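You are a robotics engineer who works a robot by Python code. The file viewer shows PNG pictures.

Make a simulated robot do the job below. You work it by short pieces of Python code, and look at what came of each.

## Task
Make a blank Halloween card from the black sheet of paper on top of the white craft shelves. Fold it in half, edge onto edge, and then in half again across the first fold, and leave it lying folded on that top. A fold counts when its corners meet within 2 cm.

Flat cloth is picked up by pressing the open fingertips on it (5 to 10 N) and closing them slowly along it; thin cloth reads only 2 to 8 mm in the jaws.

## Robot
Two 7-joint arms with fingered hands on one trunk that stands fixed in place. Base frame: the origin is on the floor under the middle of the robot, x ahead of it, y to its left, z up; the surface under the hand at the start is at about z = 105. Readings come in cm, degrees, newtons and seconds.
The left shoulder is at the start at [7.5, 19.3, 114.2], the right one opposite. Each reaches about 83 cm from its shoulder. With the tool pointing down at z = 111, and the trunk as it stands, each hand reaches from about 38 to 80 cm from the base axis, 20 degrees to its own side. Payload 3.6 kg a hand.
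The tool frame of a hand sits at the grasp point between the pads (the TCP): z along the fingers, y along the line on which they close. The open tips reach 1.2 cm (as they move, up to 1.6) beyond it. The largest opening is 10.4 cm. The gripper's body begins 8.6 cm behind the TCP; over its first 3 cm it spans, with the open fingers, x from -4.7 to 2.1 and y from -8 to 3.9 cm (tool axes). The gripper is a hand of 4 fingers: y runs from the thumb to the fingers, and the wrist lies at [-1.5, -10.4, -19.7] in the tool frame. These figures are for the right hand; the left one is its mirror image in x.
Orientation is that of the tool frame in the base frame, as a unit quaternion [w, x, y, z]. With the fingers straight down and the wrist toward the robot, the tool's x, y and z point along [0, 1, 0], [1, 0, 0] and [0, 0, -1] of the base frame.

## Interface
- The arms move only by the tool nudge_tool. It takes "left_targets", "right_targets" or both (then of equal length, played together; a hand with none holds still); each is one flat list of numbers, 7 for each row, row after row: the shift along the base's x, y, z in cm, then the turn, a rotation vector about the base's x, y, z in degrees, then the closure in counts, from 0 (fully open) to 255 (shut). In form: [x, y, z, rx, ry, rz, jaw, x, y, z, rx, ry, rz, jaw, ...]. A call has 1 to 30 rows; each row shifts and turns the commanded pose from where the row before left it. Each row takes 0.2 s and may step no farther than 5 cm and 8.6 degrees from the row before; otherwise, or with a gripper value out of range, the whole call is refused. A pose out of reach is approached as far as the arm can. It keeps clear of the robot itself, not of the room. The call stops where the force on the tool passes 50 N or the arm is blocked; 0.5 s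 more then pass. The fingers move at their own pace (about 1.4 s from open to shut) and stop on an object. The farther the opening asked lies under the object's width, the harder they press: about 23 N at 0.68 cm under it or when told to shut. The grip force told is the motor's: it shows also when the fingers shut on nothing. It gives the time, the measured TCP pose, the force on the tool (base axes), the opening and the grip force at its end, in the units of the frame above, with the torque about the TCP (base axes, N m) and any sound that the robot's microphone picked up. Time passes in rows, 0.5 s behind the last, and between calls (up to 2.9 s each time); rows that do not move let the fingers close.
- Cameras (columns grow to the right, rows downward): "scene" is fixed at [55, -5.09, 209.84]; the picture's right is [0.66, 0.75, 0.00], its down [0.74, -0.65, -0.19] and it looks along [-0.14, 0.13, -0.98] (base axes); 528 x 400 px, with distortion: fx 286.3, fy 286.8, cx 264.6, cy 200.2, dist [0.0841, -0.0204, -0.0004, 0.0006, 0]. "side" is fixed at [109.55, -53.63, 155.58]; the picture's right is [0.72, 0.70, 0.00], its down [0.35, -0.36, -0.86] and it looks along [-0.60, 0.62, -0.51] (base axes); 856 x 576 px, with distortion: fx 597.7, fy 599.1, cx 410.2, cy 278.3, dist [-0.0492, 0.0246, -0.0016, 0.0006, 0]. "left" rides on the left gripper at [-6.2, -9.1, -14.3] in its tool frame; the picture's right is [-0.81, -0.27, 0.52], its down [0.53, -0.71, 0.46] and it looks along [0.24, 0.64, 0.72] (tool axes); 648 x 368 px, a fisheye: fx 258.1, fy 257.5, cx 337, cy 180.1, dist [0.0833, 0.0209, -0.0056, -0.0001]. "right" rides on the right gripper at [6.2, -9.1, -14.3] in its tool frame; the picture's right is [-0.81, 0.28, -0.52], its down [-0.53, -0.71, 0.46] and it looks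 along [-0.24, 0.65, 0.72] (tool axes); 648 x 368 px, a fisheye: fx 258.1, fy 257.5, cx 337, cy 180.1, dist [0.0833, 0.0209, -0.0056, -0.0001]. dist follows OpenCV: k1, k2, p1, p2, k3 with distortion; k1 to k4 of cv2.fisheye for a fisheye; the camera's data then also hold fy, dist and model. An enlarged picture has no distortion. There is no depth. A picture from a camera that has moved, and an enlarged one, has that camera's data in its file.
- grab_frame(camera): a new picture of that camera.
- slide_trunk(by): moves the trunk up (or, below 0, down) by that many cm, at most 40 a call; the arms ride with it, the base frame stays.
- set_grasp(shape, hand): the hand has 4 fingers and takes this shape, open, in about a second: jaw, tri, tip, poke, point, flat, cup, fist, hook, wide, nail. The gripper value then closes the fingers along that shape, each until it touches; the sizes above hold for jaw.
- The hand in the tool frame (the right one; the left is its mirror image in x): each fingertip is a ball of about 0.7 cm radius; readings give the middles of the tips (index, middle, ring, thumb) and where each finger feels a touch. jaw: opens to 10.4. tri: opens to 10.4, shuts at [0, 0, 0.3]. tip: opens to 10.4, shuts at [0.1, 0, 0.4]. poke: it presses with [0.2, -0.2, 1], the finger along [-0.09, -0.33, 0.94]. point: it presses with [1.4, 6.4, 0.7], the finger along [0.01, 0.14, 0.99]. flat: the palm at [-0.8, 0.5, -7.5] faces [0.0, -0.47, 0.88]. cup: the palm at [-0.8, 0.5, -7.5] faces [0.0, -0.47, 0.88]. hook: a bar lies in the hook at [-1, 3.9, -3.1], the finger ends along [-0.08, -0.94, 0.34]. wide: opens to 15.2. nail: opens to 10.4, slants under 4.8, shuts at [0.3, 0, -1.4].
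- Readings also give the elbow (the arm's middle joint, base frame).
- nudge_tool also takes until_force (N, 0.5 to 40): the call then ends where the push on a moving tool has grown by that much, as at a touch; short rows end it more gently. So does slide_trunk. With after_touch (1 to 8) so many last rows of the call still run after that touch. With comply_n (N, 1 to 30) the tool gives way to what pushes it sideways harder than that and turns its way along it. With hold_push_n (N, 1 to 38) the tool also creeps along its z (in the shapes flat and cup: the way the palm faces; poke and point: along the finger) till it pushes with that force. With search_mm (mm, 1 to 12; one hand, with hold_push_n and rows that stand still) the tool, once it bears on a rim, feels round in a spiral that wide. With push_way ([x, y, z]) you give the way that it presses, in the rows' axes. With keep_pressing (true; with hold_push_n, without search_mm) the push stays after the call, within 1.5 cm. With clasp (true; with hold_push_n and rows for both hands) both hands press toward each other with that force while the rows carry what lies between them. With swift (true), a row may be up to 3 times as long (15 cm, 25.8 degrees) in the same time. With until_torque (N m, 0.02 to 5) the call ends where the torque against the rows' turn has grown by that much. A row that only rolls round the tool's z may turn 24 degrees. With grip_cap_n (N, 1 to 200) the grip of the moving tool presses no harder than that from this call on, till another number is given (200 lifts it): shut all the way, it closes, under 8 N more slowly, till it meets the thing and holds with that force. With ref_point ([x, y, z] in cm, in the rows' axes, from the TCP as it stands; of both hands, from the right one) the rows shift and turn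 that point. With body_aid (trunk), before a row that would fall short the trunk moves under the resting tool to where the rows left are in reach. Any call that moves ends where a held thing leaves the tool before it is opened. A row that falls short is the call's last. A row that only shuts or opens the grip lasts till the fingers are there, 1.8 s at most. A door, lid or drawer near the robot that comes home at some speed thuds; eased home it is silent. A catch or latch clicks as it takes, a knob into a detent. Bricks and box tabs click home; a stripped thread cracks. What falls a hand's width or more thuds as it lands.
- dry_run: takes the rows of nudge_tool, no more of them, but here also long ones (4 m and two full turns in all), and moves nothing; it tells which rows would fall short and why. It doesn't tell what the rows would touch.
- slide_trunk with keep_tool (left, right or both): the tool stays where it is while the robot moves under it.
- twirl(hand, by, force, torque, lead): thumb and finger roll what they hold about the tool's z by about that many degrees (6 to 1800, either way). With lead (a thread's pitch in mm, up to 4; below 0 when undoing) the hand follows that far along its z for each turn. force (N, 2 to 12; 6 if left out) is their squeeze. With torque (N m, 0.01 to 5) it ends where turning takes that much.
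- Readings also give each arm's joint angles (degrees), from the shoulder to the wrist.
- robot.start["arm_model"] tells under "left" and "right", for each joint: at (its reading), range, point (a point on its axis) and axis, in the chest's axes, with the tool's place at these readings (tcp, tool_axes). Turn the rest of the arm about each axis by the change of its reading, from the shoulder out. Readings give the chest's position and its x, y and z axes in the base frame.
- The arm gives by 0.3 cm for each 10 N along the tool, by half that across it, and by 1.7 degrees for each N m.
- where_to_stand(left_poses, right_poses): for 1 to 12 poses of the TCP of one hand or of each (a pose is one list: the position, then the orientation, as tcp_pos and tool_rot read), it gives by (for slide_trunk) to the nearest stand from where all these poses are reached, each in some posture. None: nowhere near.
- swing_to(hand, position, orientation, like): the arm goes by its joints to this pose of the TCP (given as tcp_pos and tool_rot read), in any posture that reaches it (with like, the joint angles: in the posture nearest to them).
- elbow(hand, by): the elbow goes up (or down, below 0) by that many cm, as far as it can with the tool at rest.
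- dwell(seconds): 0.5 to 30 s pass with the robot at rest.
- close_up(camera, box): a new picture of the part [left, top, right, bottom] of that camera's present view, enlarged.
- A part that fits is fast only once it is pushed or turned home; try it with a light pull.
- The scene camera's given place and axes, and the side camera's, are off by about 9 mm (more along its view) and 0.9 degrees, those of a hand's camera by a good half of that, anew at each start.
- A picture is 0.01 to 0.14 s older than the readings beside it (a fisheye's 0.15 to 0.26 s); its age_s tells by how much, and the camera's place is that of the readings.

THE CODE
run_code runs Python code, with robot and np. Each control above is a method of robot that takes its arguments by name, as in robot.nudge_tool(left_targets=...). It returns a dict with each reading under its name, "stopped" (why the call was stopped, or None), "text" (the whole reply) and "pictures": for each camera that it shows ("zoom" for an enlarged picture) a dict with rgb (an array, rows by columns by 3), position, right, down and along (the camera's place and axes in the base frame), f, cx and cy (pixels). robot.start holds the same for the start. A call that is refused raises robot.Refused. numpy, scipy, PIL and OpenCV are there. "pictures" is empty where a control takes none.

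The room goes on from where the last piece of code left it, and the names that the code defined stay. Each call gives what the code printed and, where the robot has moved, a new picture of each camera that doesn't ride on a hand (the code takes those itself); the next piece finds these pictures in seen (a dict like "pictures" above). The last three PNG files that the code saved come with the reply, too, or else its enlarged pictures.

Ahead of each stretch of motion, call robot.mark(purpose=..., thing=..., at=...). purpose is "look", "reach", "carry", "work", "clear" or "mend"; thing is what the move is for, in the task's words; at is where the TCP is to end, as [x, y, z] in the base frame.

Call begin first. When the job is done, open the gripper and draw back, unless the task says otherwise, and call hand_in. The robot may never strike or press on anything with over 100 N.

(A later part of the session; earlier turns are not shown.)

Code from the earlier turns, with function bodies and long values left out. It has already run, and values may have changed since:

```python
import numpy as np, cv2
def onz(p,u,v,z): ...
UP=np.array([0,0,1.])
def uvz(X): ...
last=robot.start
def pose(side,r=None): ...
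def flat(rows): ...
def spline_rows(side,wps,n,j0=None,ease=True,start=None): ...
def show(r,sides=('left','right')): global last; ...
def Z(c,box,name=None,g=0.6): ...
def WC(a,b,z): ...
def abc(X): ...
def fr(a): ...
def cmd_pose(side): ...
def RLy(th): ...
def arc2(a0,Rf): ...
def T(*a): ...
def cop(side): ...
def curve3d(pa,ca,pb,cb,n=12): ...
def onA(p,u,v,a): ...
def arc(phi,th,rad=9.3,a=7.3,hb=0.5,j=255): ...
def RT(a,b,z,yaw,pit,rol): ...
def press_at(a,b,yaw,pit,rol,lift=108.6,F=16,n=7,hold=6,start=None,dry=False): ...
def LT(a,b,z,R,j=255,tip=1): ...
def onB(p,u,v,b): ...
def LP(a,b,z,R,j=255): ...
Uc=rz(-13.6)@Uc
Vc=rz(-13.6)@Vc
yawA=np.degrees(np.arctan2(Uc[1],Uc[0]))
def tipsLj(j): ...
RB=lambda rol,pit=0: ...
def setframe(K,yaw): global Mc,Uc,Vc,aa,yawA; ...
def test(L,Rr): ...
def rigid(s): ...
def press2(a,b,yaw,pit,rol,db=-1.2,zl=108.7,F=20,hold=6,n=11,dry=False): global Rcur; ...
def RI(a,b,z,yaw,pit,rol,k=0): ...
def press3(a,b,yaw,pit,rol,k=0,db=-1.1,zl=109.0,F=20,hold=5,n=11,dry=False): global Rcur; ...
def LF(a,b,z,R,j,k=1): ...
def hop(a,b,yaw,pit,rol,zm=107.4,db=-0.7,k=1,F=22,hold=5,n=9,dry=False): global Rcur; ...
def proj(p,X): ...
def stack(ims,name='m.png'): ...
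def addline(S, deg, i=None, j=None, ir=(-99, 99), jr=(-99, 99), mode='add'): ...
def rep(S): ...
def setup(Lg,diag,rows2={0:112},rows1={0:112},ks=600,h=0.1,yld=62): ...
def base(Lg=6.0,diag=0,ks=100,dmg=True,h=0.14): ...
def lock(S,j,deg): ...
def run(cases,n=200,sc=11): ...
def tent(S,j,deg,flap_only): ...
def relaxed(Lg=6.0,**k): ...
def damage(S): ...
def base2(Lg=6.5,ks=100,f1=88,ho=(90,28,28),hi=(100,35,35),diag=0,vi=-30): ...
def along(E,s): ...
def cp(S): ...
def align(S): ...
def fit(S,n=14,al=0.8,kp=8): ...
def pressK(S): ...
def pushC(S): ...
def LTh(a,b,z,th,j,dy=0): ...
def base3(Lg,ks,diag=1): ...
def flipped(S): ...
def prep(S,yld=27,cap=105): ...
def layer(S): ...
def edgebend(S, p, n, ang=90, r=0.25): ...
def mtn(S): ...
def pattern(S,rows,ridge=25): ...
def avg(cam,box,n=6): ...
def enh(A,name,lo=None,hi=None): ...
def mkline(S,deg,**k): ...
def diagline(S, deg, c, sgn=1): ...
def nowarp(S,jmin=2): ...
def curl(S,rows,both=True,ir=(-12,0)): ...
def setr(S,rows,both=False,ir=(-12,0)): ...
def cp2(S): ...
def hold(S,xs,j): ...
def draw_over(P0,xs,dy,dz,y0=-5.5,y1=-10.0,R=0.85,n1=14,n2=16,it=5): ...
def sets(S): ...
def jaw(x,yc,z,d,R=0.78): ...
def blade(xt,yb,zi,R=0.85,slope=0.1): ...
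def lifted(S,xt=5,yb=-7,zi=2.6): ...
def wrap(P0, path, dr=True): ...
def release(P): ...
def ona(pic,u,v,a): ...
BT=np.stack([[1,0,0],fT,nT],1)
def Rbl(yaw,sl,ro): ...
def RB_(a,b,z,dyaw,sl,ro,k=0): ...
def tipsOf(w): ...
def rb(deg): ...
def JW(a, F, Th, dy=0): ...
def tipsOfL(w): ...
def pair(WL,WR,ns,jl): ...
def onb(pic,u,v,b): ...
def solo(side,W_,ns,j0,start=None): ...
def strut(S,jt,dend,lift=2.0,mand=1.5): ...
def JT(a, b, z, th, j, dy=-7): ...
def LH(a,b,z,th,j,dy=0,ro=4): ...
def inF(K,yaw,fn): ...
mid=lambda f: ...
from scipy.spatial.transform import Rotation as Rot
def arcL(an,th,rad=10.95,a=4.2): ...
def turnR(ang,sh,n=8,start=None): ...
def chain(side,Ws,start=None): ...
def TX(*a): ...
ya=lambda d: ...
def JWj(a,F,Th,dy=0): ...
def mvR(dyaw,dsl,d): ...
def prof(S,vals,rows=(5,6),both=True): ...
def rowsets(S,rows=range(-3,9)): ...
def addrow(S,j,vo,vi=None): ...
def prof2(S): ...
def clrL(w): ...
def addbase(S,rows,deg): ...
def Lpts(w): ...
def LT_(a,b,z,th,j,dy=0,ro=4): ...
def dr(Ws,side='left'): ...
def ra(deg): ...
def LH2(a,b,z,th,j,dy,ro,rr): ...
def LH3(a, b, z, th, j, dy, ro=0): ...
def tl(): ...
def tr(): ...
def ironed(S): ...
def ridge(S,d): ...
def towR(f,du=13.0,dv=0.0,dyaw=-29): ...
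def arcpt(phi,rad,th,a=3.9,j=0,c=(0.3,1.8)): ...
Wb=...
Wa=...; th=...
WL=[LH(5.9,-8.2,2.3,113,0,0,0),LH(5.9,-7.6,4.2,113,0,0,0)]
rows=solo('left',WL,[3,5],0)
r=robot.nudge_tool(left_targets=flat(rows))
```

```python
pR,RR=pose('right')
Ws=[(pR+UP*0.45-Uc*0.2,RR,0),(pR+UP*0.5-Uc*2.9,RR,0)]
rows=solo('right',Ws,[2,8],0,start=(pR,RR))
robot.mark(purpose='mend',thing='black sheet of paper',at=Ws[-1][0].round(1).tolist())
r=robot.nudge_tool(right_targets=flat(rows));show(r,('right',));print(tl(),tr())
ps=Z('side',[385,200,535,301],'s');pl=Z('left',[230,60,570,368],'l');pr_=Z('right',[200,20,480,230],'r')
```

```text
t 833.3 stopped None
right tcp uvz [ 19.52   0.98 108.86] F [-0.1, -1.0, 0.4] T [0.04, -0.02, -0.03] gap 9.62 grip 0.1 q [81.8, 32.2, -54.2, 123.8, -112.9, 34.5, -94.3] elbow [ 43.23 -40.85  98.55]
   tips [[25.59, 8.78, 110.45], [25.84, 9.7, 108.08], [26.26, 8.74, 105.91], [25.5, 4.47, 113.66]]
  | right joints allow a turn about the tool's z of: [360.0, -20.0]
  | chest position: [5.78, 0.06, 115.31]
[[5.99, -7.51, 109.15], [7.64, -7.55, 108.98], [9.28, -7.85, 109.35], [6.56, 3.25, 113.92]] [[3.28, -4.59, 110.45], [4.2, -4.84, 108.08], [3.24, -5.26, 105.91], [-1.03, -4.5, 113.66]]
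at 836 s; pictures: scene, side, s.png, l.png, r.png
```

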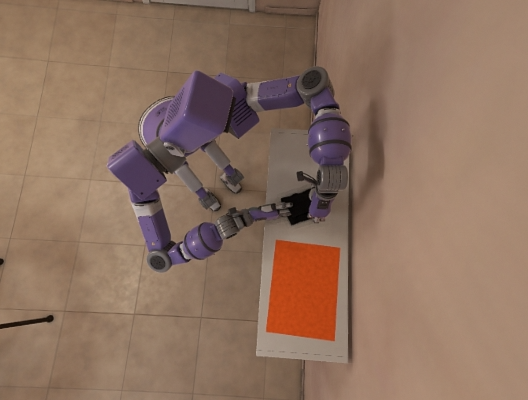

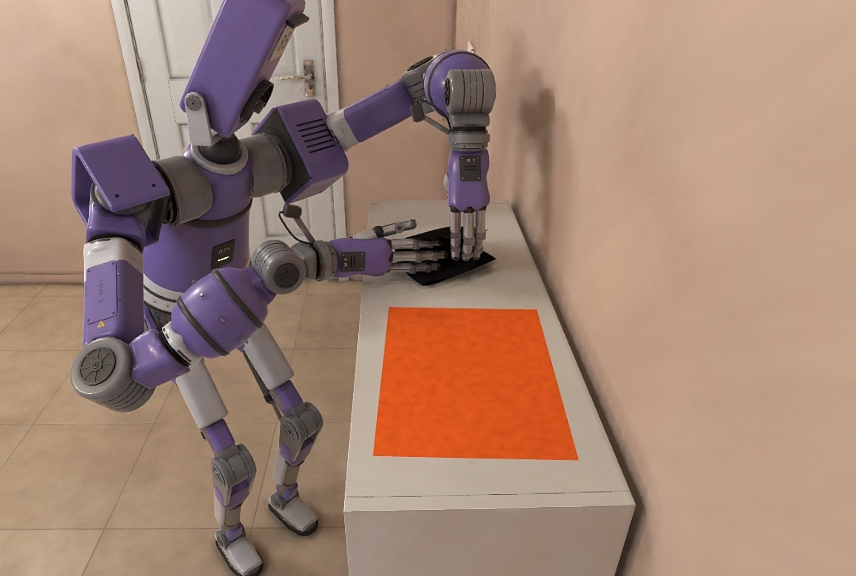

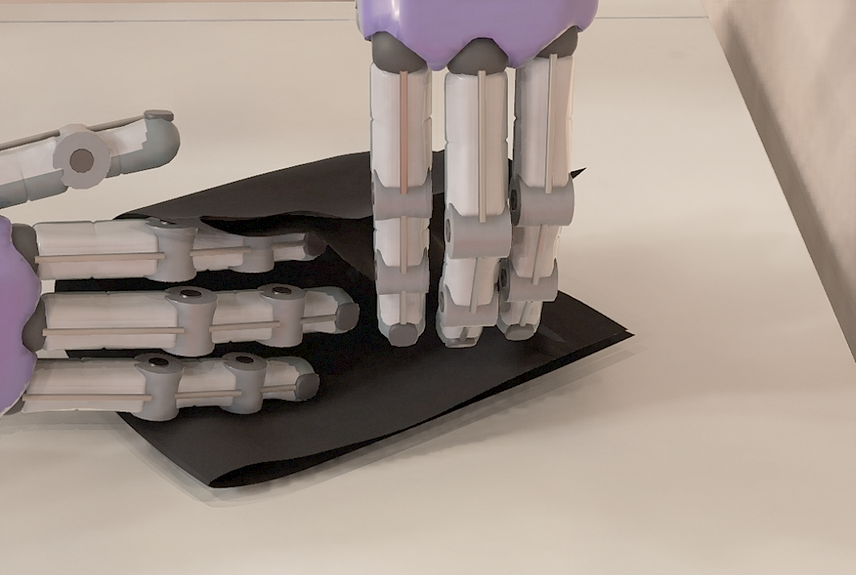

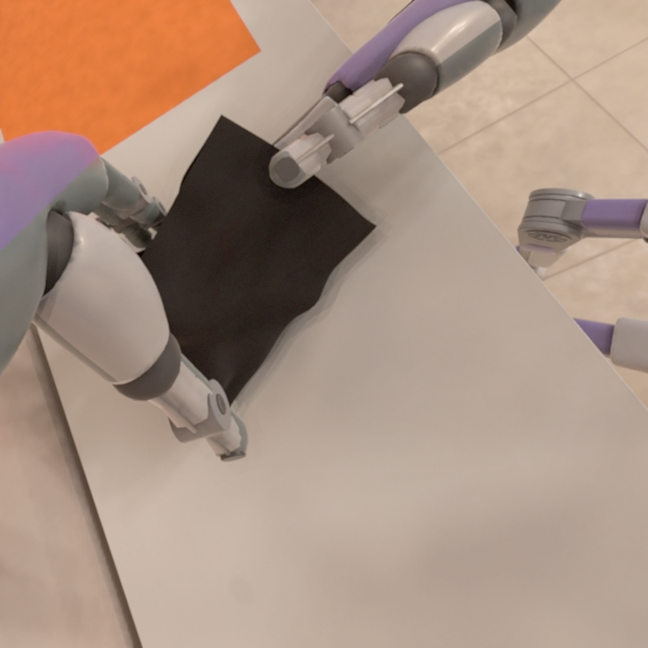

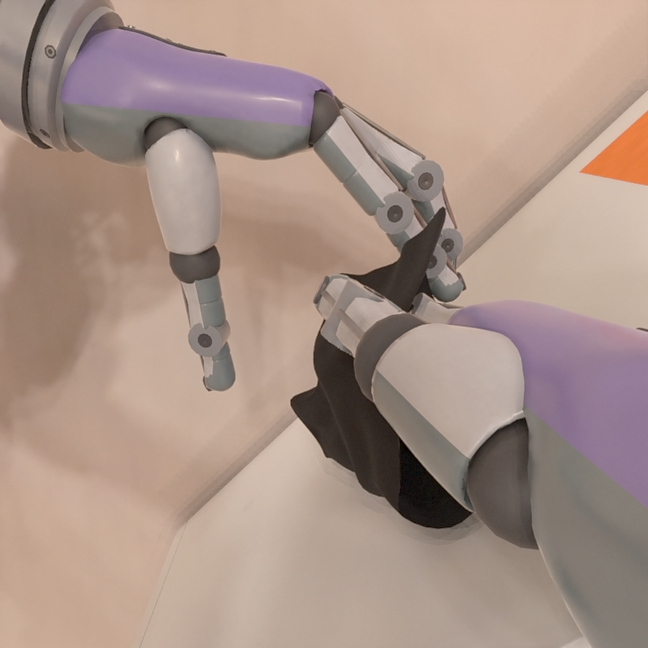

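```python
psc=Z('scene',[265,165,355,233],'sc')
print('M1',[abc(onz(ps,212,487,z)).round(1).tolist() for z in (105.3,106)],'A/D',[abc(onz(ps,635,335,z)).round(1).tolist() for z in (105.5,106.5,107.5)])
print('M2',T((ps,200,219),(pl,221,115)),T((ps,200,219),(pl,221,115),(pr_,443,208)))
print('K',T((pl,376,226),(pr_,405,515)),[abc(onz(pl,376,226,z)).round(1).tolist() for z in (107,108)])
print('Hf',T((pl,231,402),(pr_,327,456)),[abc(onz(pl,231,402,z)).round(1).tolist() for z in (107,108)])
```

```text
M1 [[0.1, -10.4, 105.3], [-0.0, -11.5, 106.0]] A/D [[13.9, -2.4, 105.5], [13.5, -4.2, 106.5], [13.1, -6.0, 107.5]]
M2 ([-0.3, -8.7, 113.1], [0.09, 0.09]) ([-0.3, -8.8, 113.1], [0.09, 0.1, 0.05])
K ([-4.0, -1.2, 107.3], [0.15, 0.15]) [[-4.1, -1.1, 107.0], [-3.9, -1.0, 108.0]]
Hf ([8.5, 3.6, 105.5], [0.05, 0.05]) [[7.9, 3.5, 107.0], [7.6, 3.3, 108.0]]
at 838 s; pictures: sc.png
```

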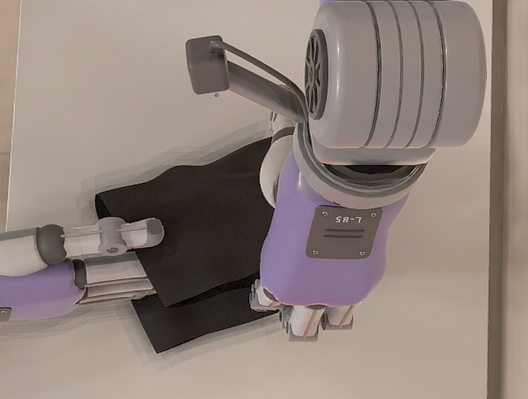

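```python
robot.mark(purpose='mend',thing='black sheet of paper',at=(cmd_pose('right')[0]-[0,0,0.4]).round(1).tolist())
r=robot.nudge_tool(right_targets=flat([[0,0,-0.12,0,0,0,0]]*3+[[0,0,0,0,0,0,0]]*3),hold_push_n=4.0,push_way=[0,0,-1],keep_pressing=True);show(r,('right',))
Kw=WC(-4.0,-1.2,105);setframe(Kw[:2],47.3+22);print(uvz(Kw),tl(),tr())
ps=Z('side',[385,200,535,301],'s');pl=Z('left',[230,60,570,368],'l');ps2=Z('side',[450,215,510,285],'s2',0.45)
```

```text
t 841.8 stopped None
right tcp uvz [ 19.54   0.93 108.22] F [-0.6, 0.7, 6.4] T [0.03, -0.47, -0.01] gap 9.62 grip 0.1 q [80.9, 32.5, -54.8, 123.6, -112.9, 33.1, -96.2] elbow [ 43.13 -41.01  98.12]
   tips [[25.59, 8.72, 109.95], [25.85, 9.66, 107.59], [26.21, 8.69, 105.7], [25.47, 4.38, 113.11]]
  | left_mean force: [-0.16, 0.09, 0.06]
  | right_mean force: [-0.22, -0.14, 3.66]
  | right_still pressing with: 4
  | right joints allow a turn about the tool's z of: [360.0, -20.0]
  | chest position: [5.75, 0.05, 115.31]
[ 22.2   1.5 105. ] [[6.88, -9.58, 109.15], [8.39, -10.23, 108.98], [9.8, -11.12, 109.35], [11.44, 0.19, 113.92]] [[5.42, -5.84, 109.95], [6.2, -6.45, 107.59], [5.16, -6.41, 105.7], [1.44, -4.11, 113.11]]
at 844 s; pictures: scene, side, s.png, l.png, s2.png
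```

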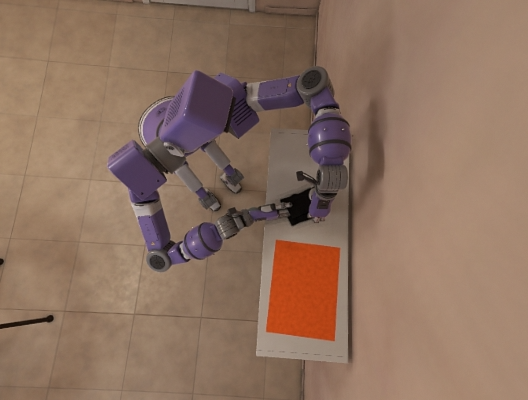

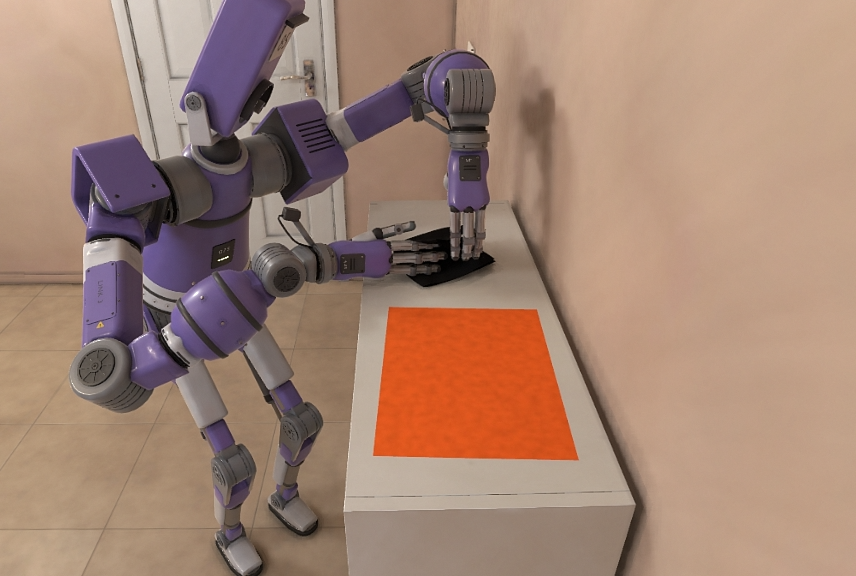

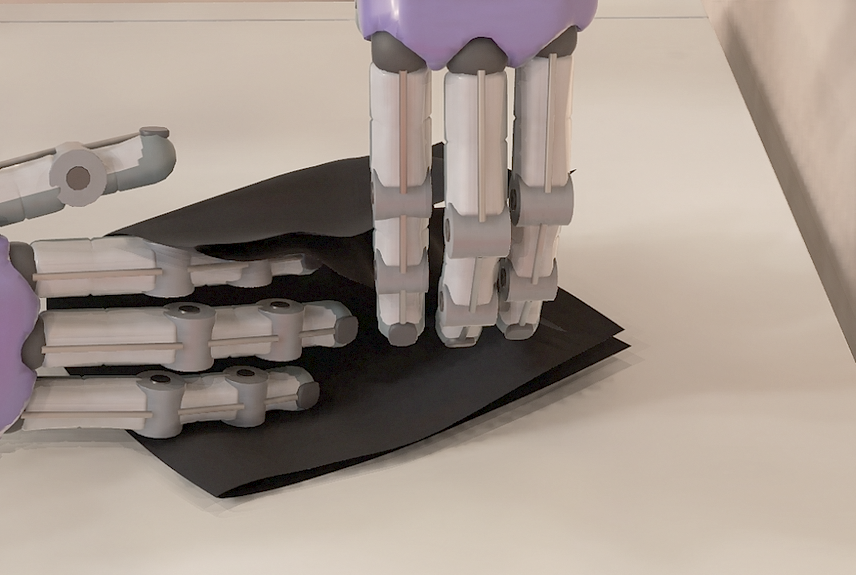

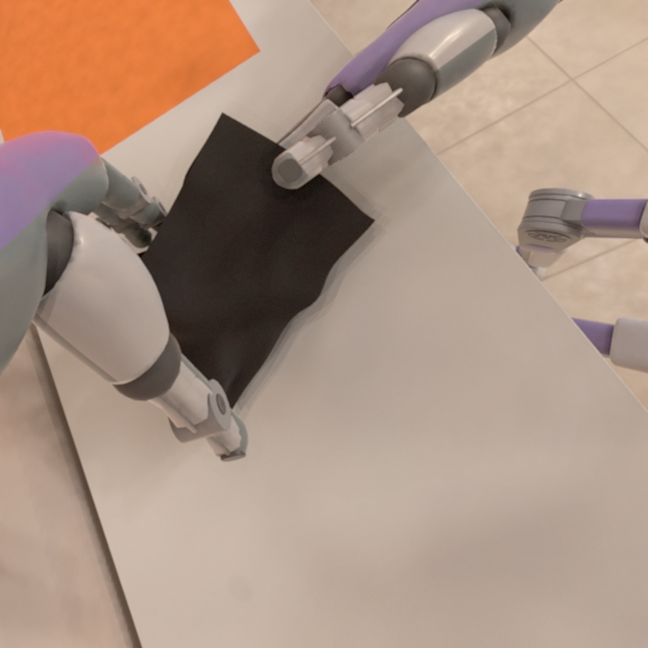

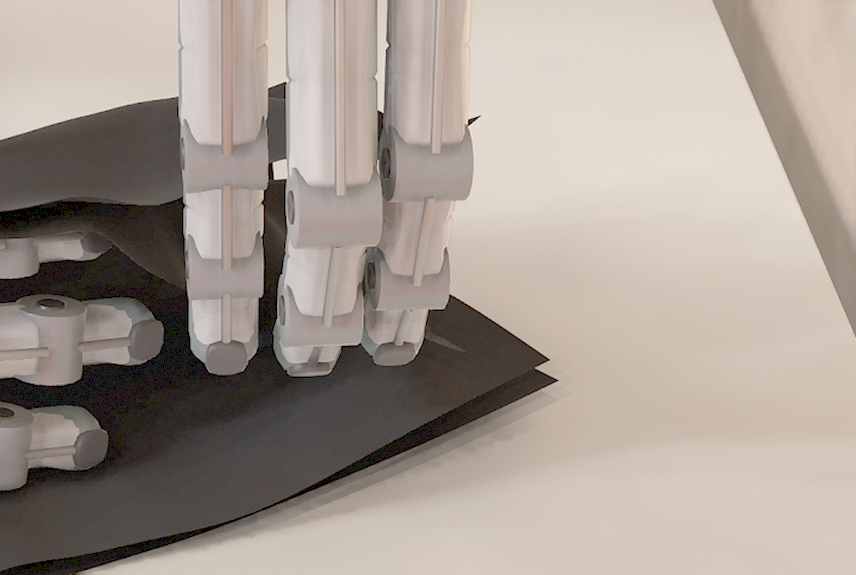

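```python
print('M1',abc(onz(ps,220,497,105.25)).round(1))
for nm,uv in dict(A=(550,360),D=(558,380),Ae=(400,430),Ae2=(270,505),B=(462,350),pl=(180,285),pl0=(110,245),C=(481,115)).items():
    print(nm,[abc(onz(ps2,*uv,z)).round(1).tolist() for z in ((105.3,106,106.7,107.4,108.1) if nm not in('pl','pl0','C') else (108,109,110,111))])
print('shadow D',abc(onz(ps2,568,390,105)).round(1))
print('K',[abc(onz(pl,374,220,z)).round(1).tolist() for z in (107,108)],'Hf',[abc(onz(pl,233,405,z)).round(1).tolist() for z in (106,107,108)])
```

```text
M1 [  0.4 -10.5 105.2]
A [[16.1, -7.4, 105.3], [15.4, -8.4, 106.0], [14.6, -9.5, 106.7], [13.9, -10.6, 107.4], [13.1, -11.7, 108.1]]
D [[15.8, -8.2, 105.3], [15.0, -9.3, 106.0], [14.3, -10.3, 106.7], [13.6, -11.4, 107.4], [12.8, -12.5, 108.1]]
Ae [[11.6, -8.6, 105.3], [10.9, -9.7, 106.0], [10.2, -10.7, 106.7], [9.5, -11.8, 107.4], [8.9, -12.9, 108.1]]
Ae2 [[7.6, -10.2, 105.3], [6.9, -11.2, 106.0], [6.3, -12.2, 106.7], [5.7, -13.3, 107.4], [5.0, -14.3, 108.1]]
B [[14.6, -6.2, 105.3], [13.9, -7.3, 106.0], [13.2, -8.3, 106.7], [12.5, -9.4, 107.4], [11.7, -10.5, 108.1]]
pl [[8.0, -5.4, 108.0], [7.1, -7.0, 109.0], [6.1, -8.7, 110.0], [5.1, -10.3, 111.0]]
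pl0 [[7.6, -3.1, 108.0], [6.6, -4.8, 109.0], [5.7, -6.5, 110.0], [4.7, -8.2, 111.0]]
C [[18.1, -1.1, 108.0], [16.9, -2.8, 109.0], [15.8, -4.6, 110.0], [14.6, -6.3, 111.0]]
shadow D [ 16.1  -8.2 105. ]
K [[-0.3, -0.0, 107.0], [-0.1, -0.0, 108.0]] Hf [[13.2, 0.2, 106.0], [12.9, 0.2, 107.0], [12.5, 0.2, 108.0]]
at 844 s; pictures: none, as the robot has not moved
```

```python
pL,RLc=cmd_pose('left')
rows=solo('left',[(pL-UP*2.6,RLc,0)],[5],0)
robot.mark(purpose='mend',thing='black sheet of paper',at=(pL-UP*3.1).round(1).tolist())
r=robot.nudge_tool(left_targets=flat(rows));print(tl())
r=robot.nudge_tool(left_targets=flat([[0,0,-0.15,0,0,0,0]]*3+[[0,0,0,0,0,0,0]]*3),hold_push_n=5.0,push_way=[0,0,-1],keep_pressing=True);show(r);print(tl(),tr())
ps=Z('side',[385,200,535,301],'s');pl=Z('left',[230,60,570,368],'l');ps2=Z('side',[440,225,510,295],'s2',0.45)
pR,RR=pose('right');print('right R err',np.degrees(Rot.from_matrix(RR@RB_(0,0,0,-18.3,5,82)[1].T).as_rotvec()).round(1))
```

```text
[[6.88, -9.58, 109.15], [8.39, -10.23, 108.98], [9.8, -11.12, 109.35], [11.44, 0.19, 113.92]]
t 850.3 stopped None
left tcp uvz [ 23.41  12.05 108.36] F [0.4, -0.5, 5.1] T [-0.18, -0.24, -0.01] gap 9.62 grip 0.1 q [-24.2, 136.8, 67.1, 90.2, 115.2, -78.4, -0.2] elbow [ -7.5   10.74 127.8 ]
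   tips [[28.59, 11.52, 105.86], [28.55, 13.13, 105.74], [28.93, 14.81, 106.07], [17.88, 12.07, 110.58]]
right tcp uvz [ 19.65   0.89 108.38] F [0.2, -0.1, 3.7] T [0.05, -0.38, -0.04] gap 9.62 grip 0.0 q [81.1, 32.4, -54.5, 123.6, -113.0, 33.5, -95.8] elbow [ 43.45 -41.18  98.56]
   tips [[25.7, 8.66, 110.13], [25.98, 9.61, 107.77], [26.39, 8.64, 105.74], [25.58, 4.32, 113.28]]
  | left_mean force: [0.24, -0.19, 5.33]
  | left_still pressing with: 5
  | right_mean force: [-0.39, 0.23, 3.8]
  | right_still pressing with: 4
  | left joints allow a turn about the tool's z of: [50.0, -70.0]
  | chest position: [5.72, 0.04, 115.31]
[[6.89, -9.68, 105.86], [8.4, -10.24, 105.74], [9.82, -11.23, 106.07], [11.42, 0.05, 110.58]] [[5.33, -5.93, 110.13], [6.11, -6.54, 107.77], [5.05, -6.56, 105.74], [1.35, -4.19, 113.28]]
right R err [ 0.3 -1.3 -0.6]
at 853 s; pictures: scene, side, s.png, l.png, s2.png
```

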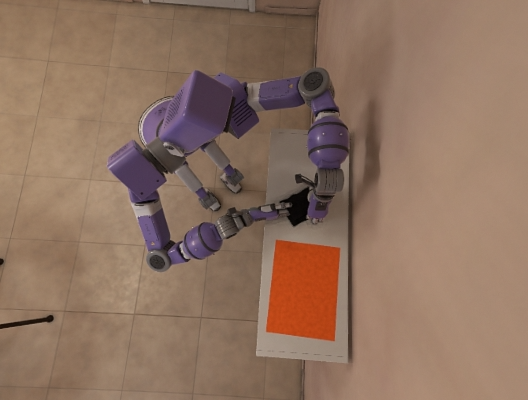

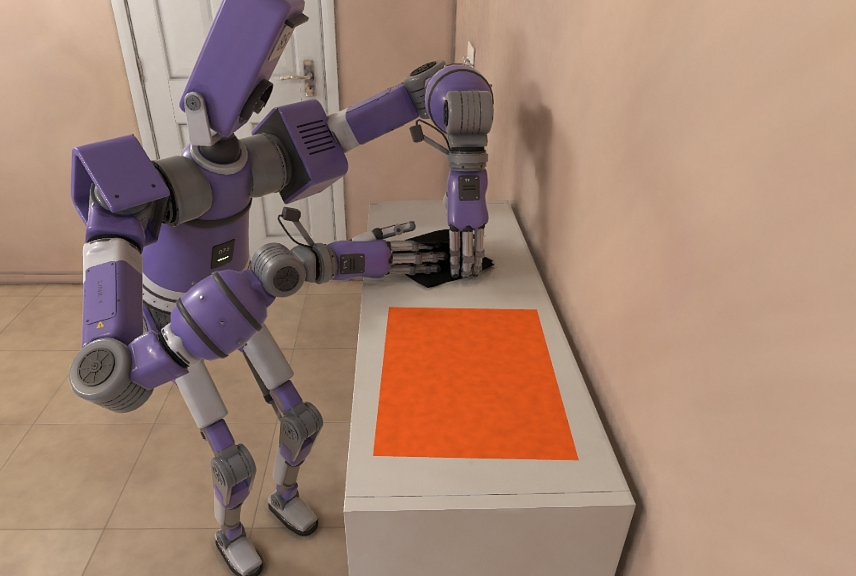

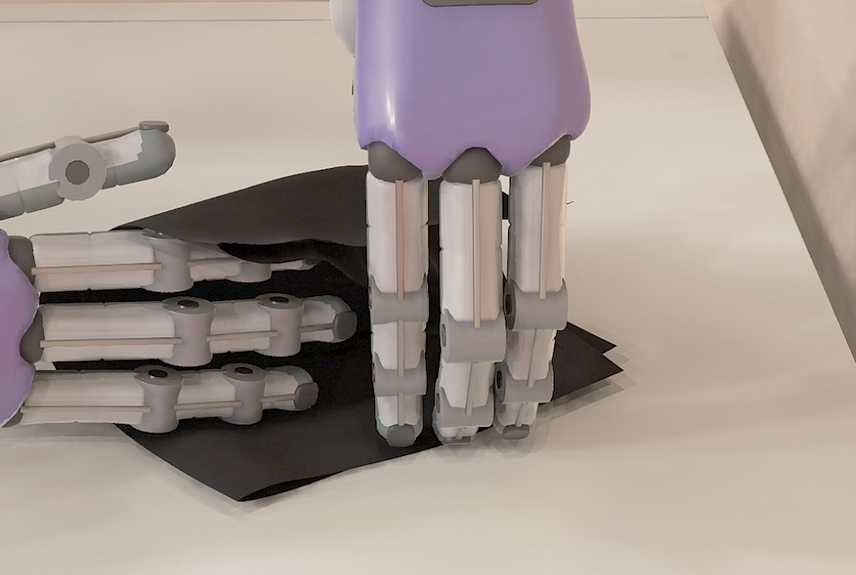

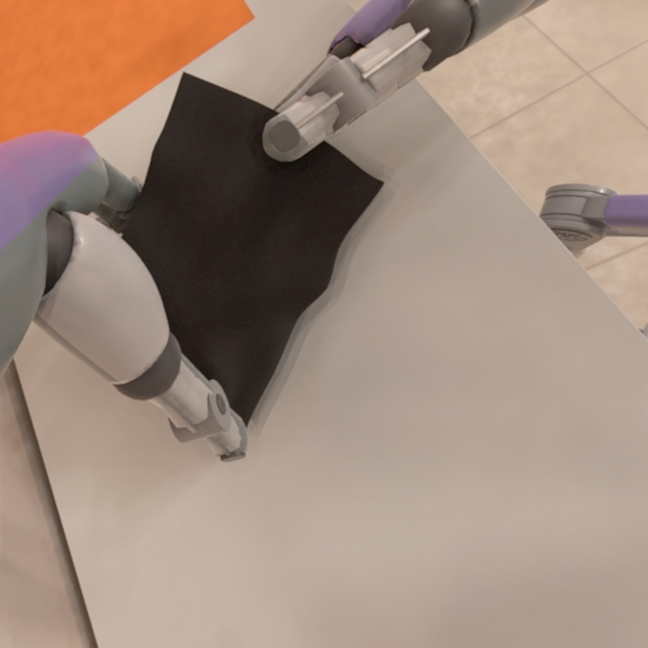

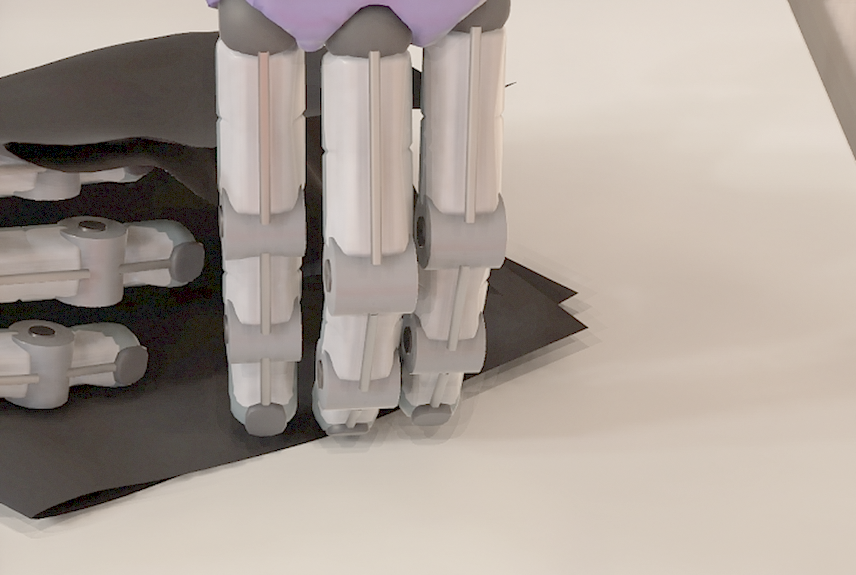

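```python
print([abc(onz(ps2,u,v,105.15)).round(1).tolist() for u,v in [(33,518),(160,482),(250,457),(325,437),(485,375),(588,327),(577,294)]])
print('M2',T((ps,217,245),(pl,184,72)),'K',[abc(onz(pl,384,182,z)).round(1).tolist() for z in (107,108)],'Hf',[abc(onz(pl,248,425,z)).round(1).tolist() for z in (106,107,108)])
pr_=Z('right',[330,60,500,230],'r')
ps3=Z('side',[455,262,490,286],'s3',0.4)
```

```text
[[0.8, -10.8, 105.2], [3.8, -10.7, 105.2], [5.9, -10.6, 105.2], [7.7, -10.6, 105.2], [12.0, -9.8, 105.2], [15.0, -9.0, 105.2], [15.6, -7.6, 105.2]]
M2 ([0.6, -9.3, 112.7], [0.14, 0.14]) K [[-1.3, -0.8, 107.0], [-0.9, -0.8, 108.0]] Hf [[12.1, 1.2, 106.0], [11.7, 1.1, 107.0], [11.4, 1.0, 108.0]]
at 856 s; pictures: r.png, s3.png
```

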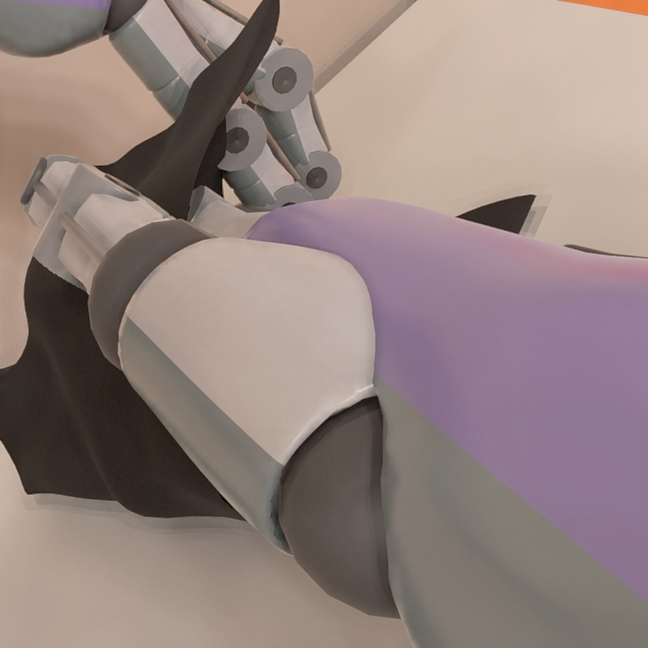

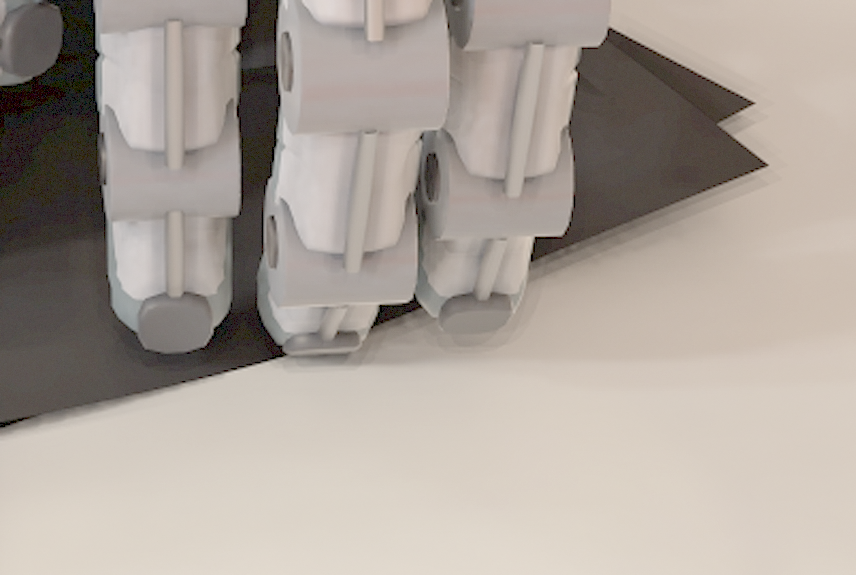

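```python
setframe(WC(-1.1,-0.8,105)[:2],yawA+8);print(yawA,uvz(WC(0,0,105)),tl(),tr())
print('M2',T((ps,217,245),(pl,184,72)),'M1',abc(onz(ps2,33,518,105.2)).round(1))
pR,RR=pose('right');I0=(np.array(last['right_fingertips'])@RR.T+pR)[0]
fdir=Rbl(yawA-26.3,5,82)@BT[:,1];print(fdir)
piv=I0-5.3*fdir;print('pivot',abc(piv).round(1))
def Rpiv(dyaw,sl,ro,dz=0,db=0):
    R=Rbl(yawA+dyaw,sl,ro);f=R@BT[:,1];I=piv+5.3*f+UP*dz+Vc*db
    return (I-R@np.array(last['right_fingertips'])[0],R,0)
tF=np.array(last['right_fingertips'])
def tipsR(w): return abc(tF@w[1].T+w[0]).round(1).tolist()
Ws=[Rpiv(-26,5,82,0.35),Rpiv(-13,5,93,0.35),Rpiv(0,5,104,0.25,-0.3)]
for w in Ws: print(tipsR(w),uvz(w[0]+w[1]@np.array([-1.5,-10.4,-19.7])).round(1),uvz(w[0]+w[1]@np.array([6.2,-9.1,-14.3])).round(1))
print(dr(Ws,'right'))
```

```text
77.3 [ 23.35   0.78 105.  ] [[6.68, -9.91, 105.86], [8.1, -10.67, 105.74], [9.36, -11.84, 106.07], [12.52, -0.9, 110.58]] [[5.65, -5.98, 110.13], [6.34, -6.69, 107.77], [5.29, -6.56, 105.74], [1.95, -3.69, 113.28]]
M2 ([0.5, -8.7, 112.7], [0.14, 0.14]) M1 [  0.5 -10.3 105.2]
[ 0.63  0.77 -0.09]
pivot [  0.9  -3.6 110.6]
[[5.7, -6.0, 110.5], [6.3, -6.6, 108.1], [5.3, -6.4, 106.1], [2.0, -3.8, 113.7]] [ 33.6 -16.6 110.8] [ 28.1 -12.7 117.5]
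[[6.1, -4.8, 110.5], [7.0, -4.9, 108.1], [6.0, -4.6, 106.0], [1.9, -4.1, 113.7]] [ 37.5 -14.7 109.7] [ 32.6 -11.6 117.3]
[[6.2, -3.9, 110.4], [7.1, -3.3, 108.1], [6.1, -2.9, 106.1], [1.9, -4.7, 113.5]] [ 40.9 -11.9 108.6] [ 36.9  -9.2 116.7]
every row is in reach
at 859 s; pictures: scene, side
```

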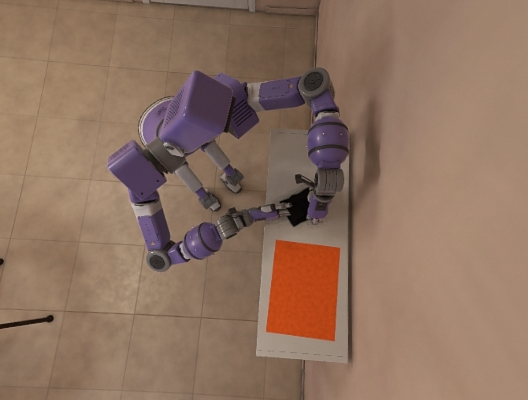

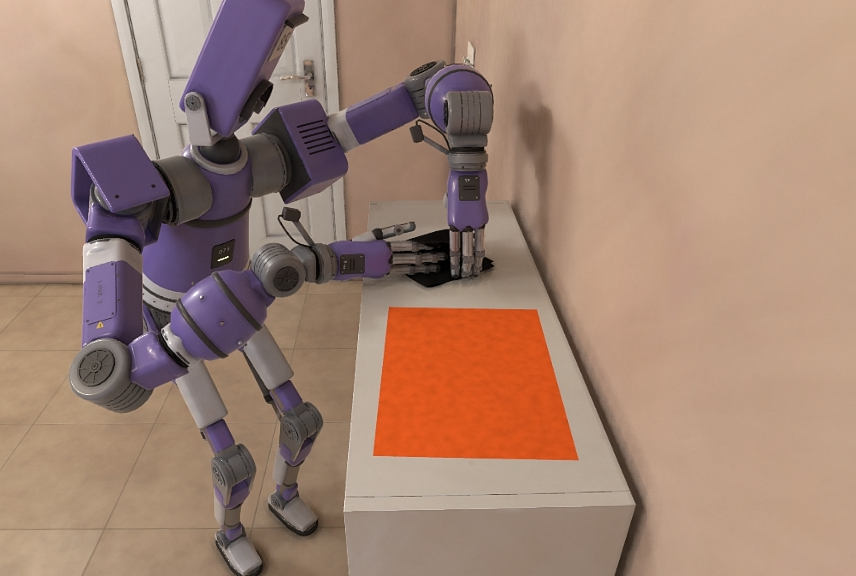

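```python
Ws=[Rpiv(-26,5,82,0.4),Rpiv(-13,6.5,90,0.5,-0.2),Rpiv(0,8,98,0.5,-0.4)]
for w in Ws: print(tipsR(w))
rows=solo('right',Ws,[2,6,6],0,start=pose('right'))
t=robot.dry_run(right_targets=flat(rows))['text'];print(t)
robot.mark(purpose='mend',thing='black sheet of paper',at=Ws[-1][0].round(1).tolist())
r=robot.nudge_tool(right_targets=flat(rows));show(r,('right',));print(tr())
ps=Z('side',[385,200,535,301],'s0')
r=robot.nudge_tool(right_targets=flat([[0,0,-0.12,0,0,0,0]]*3+[[0,0,0,0,0,0,0]]*3),hold_push_n=4.0,push_way=[0,0,-1],keep_pressing=True);show(r,('right',));print(tl(),tr())
ps=Z('side',[385,200,535,301],'s');pl=Z('left',[230,60,570,368],'l')
```

```text
[[5.7, -6.0, 110.5], [6.3, -6.6, 108.2], [5.3, -6.4, 106.1], [2.0, -3.8, 113.8]]
[[6.1, -5.0, 110.5], [6.9, -5.2, 108.1], [5.8, -5.0, 106.1], [2.0, -4.2, 113.9]]
[[6.2, -4.0, 110.4], [6.9, -3.7, 107.9], [5.8, -3.4, 106.0], [2.1, -4.5, 113.8]]
every row is in reach
right fingertips at the last pose, as now bent (base frame): [[49.1, 15.7, 110.0], [48.9, 16.5, 107.7], [48.3, 15.4, 105.7], [48.7, 11.6, 113.6]]
t 864.2 stopped None
right tcp uvz [ 21.4   -1.56 111.09] F [0.1, -0.3, 0.9] T [0.02, -0.05, -0.04] gap 9.62 grip 0.1 q [82.5, 25.6, -46.0, 102.0, -58.9, 55.8, -130.7] elbow [ 42.52 -37.57  98.44]
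   tips [[23.62, 8.17, 110.26], [22.93, 8.62, 107.84], [23.15, 7.39, 105.77], [26.12, 4.91, 113.72]]
  | left_still pressing with: 5
  | right joints allow a turn about the tool's z of: [120.0, -40.0]
  | chest position: [5.74, 0.06, 115.31]
[[6.26, -3.93, 110.26], [7.01, -3.55, 107.84], [5.82, -3.13, 105.77], [2.19, -4.46, 113.72]]
t 867.0 stopped None
right tcp uvz [ 21.12  -1.68 110.64] F [-4.7, -0.5, 7.7] T [0.31, -0.4, 0.16] gap 9.62 grip 0.1 q [81.9, 25.4, -46.0, 102.0, -58.8, 56.0, -131.6] elbow [ 42.22 -37.95  98.25]
   tips [[23.28, 8.06, 109.89], [22.59, 8.53, 107.47], [23.33, 7.5, 105.56], [25.79, 4.79, 113.33]]
  | left_mean force: [0.83, -0.49, 4.06]
  | left_still pressing with: 5
  | right_mean force: [-2.76, -0.22, 5.18]
  | right_still pressing with: 4
  | right joints allow a turn about the tool's z of: [120.0, -40.0]
  | chest position: [5.51, -0.06, 115.38]
[[6.67, -10.07, 105.89], [8.28, -11.01, 105.88], [9.45, -11.9, 106.17], [12.63, -0.88, 110.49]] [[6.34, -3.58, 109.89], [7.1, -3.22, 107.47], [5.83, -3.34, 105.56], [2.26, -4.11, 113.33]]
at 867 s; pictures: scene, side, s0.png, s.png, l.png
```

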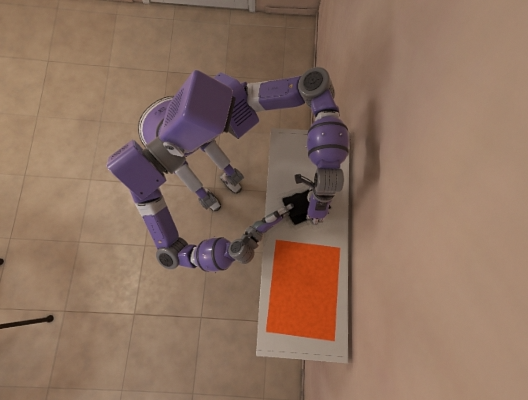

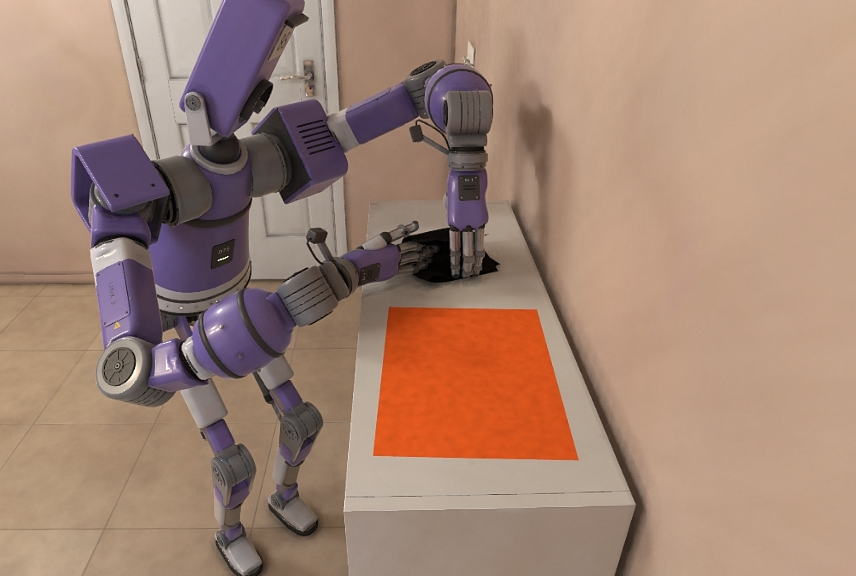

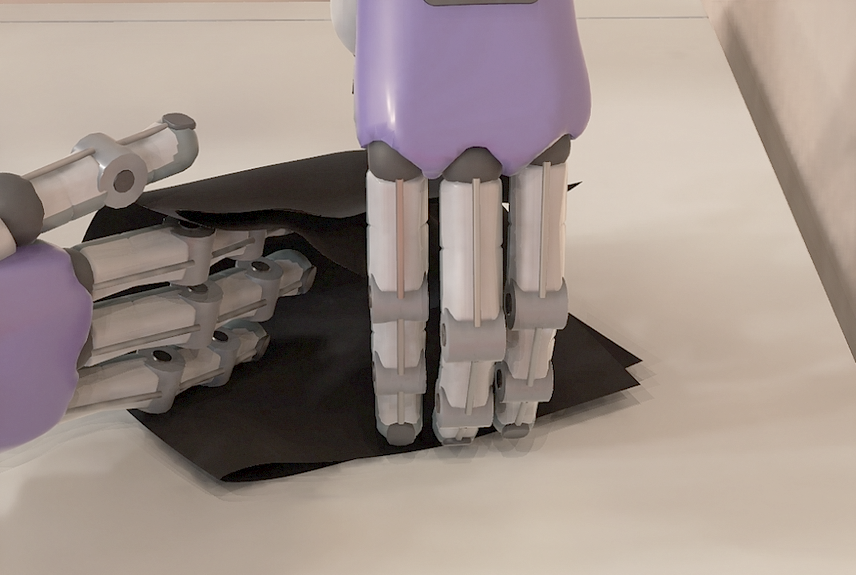

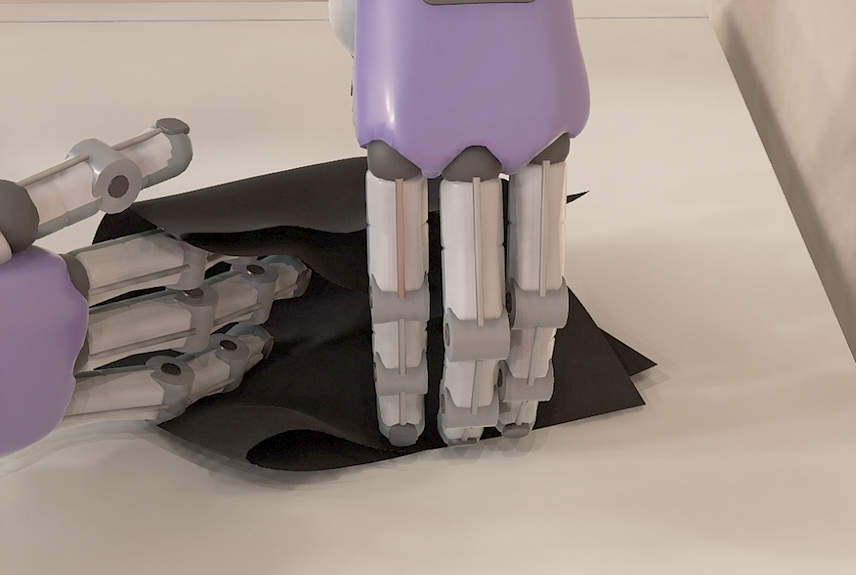

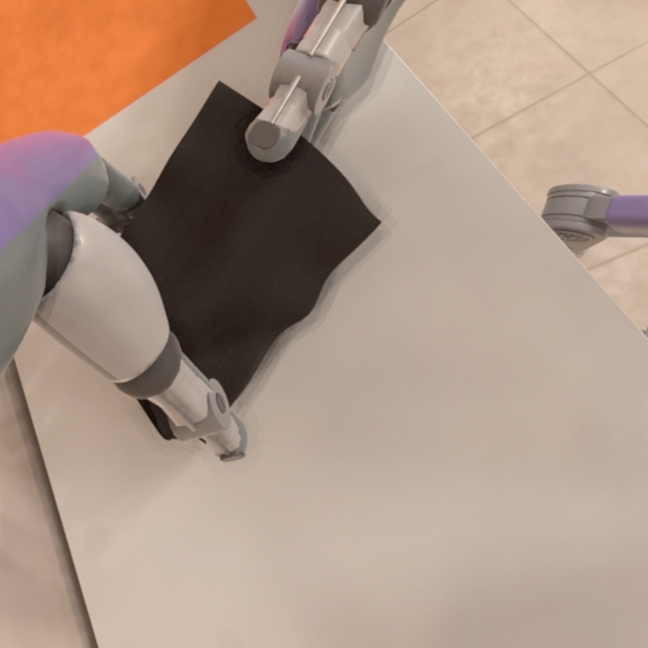

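```python
pL,RLc=pose('left')
Ws=[(pL+UP*1.2-Vc*0.2,RLc,0),LH(7.9,-13.6,2.6,111,0,-20,0)]
print(tipsOfL(Ws[-1]))
rows=solo('left',Ws,[2,5],0,start=(pL,RLc))
t=robot.dry_run(left_targets=flat(rows))['text'];print(t)
if t.startswith('every'):
    robot.mark(purpose='mend',thing='black sheet of paper',at=Ws[-1][0].round(1).tolist())
    r=robot.nudge_tool(left_targets=flat(rows));show(r);print(tl(),tr())
    ps=Z('side',[385,200,535,301],'s');pl=Z('left',[230,60,570,368],'l');psc=Z('scene',[265,165,355,233],'sc')
```

```text
[[7.9, -13.6, 107.6], [9.5, -14.1, 107.5], [11.0, -15.0, 107.8], [12.3, -3.4, 112.0]]
every row is in reach
left fingertips at the last pose, as now bent (base frame): [[58.7, 15.2, 107.2], [59.7, 16.7, 107.1], [60.7, 17.8, 107.5], [49.8, 21.7, 111.7]]
t 869.3 stopped None
left tcp uvz [ 25.8   14.12 109.86] F [0.4, 0.4, -0.3] T [-0.01, 0.01, 0.0] gap 10.14 grip 0.0 q [-24.1, 141.1, 65.7, 81.7, 115.8, -78.6, 5.0] elbow [ -5.35  10.25 128.45]
   tips [[31.19, 14.45, 107.39], [30.94, 16.12, 107.45], [30.82, 17.76, 107.63], [20.24, 13.21, 111.81]]
right tcp uvz [ 21.43  -1.58 111.06] F [1.6, -1.3, 4.0] T [0.18, -0.36, -0.08] gap 9.62 grip 0.0 q [82.3, 25.5, -45.8, 102.0, -59.0, 55.8, -130.9] elbow [ 42.51 -37.8   98.03]
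   tips [[23.65, 8.16, 110.28], [22.96, 8.62, 107.86], [23.42, 7.45, 105.71], [26.13, 4.88, 113.73]]
  | right_still pressing with: 4
  | left joints allow a turn about the tool's z of: [40.0, -50.0]
  | chest position: [5.73, -0.1, 115.37]
[[7.92, -13.62, 107.39], [9.49, -14.24, 107.45], [10.97, -14.96, 107.63], [12.33, -3.52, 111.81]] [[6.24, -3.94, 110.28], [6.99, -3.58, 107.86], [5.74, -3.39, 105.71], [2.16, -4.46, 113.73]]
at 869 s; pictures: scene, side, s.png, l.png, sc.png
```

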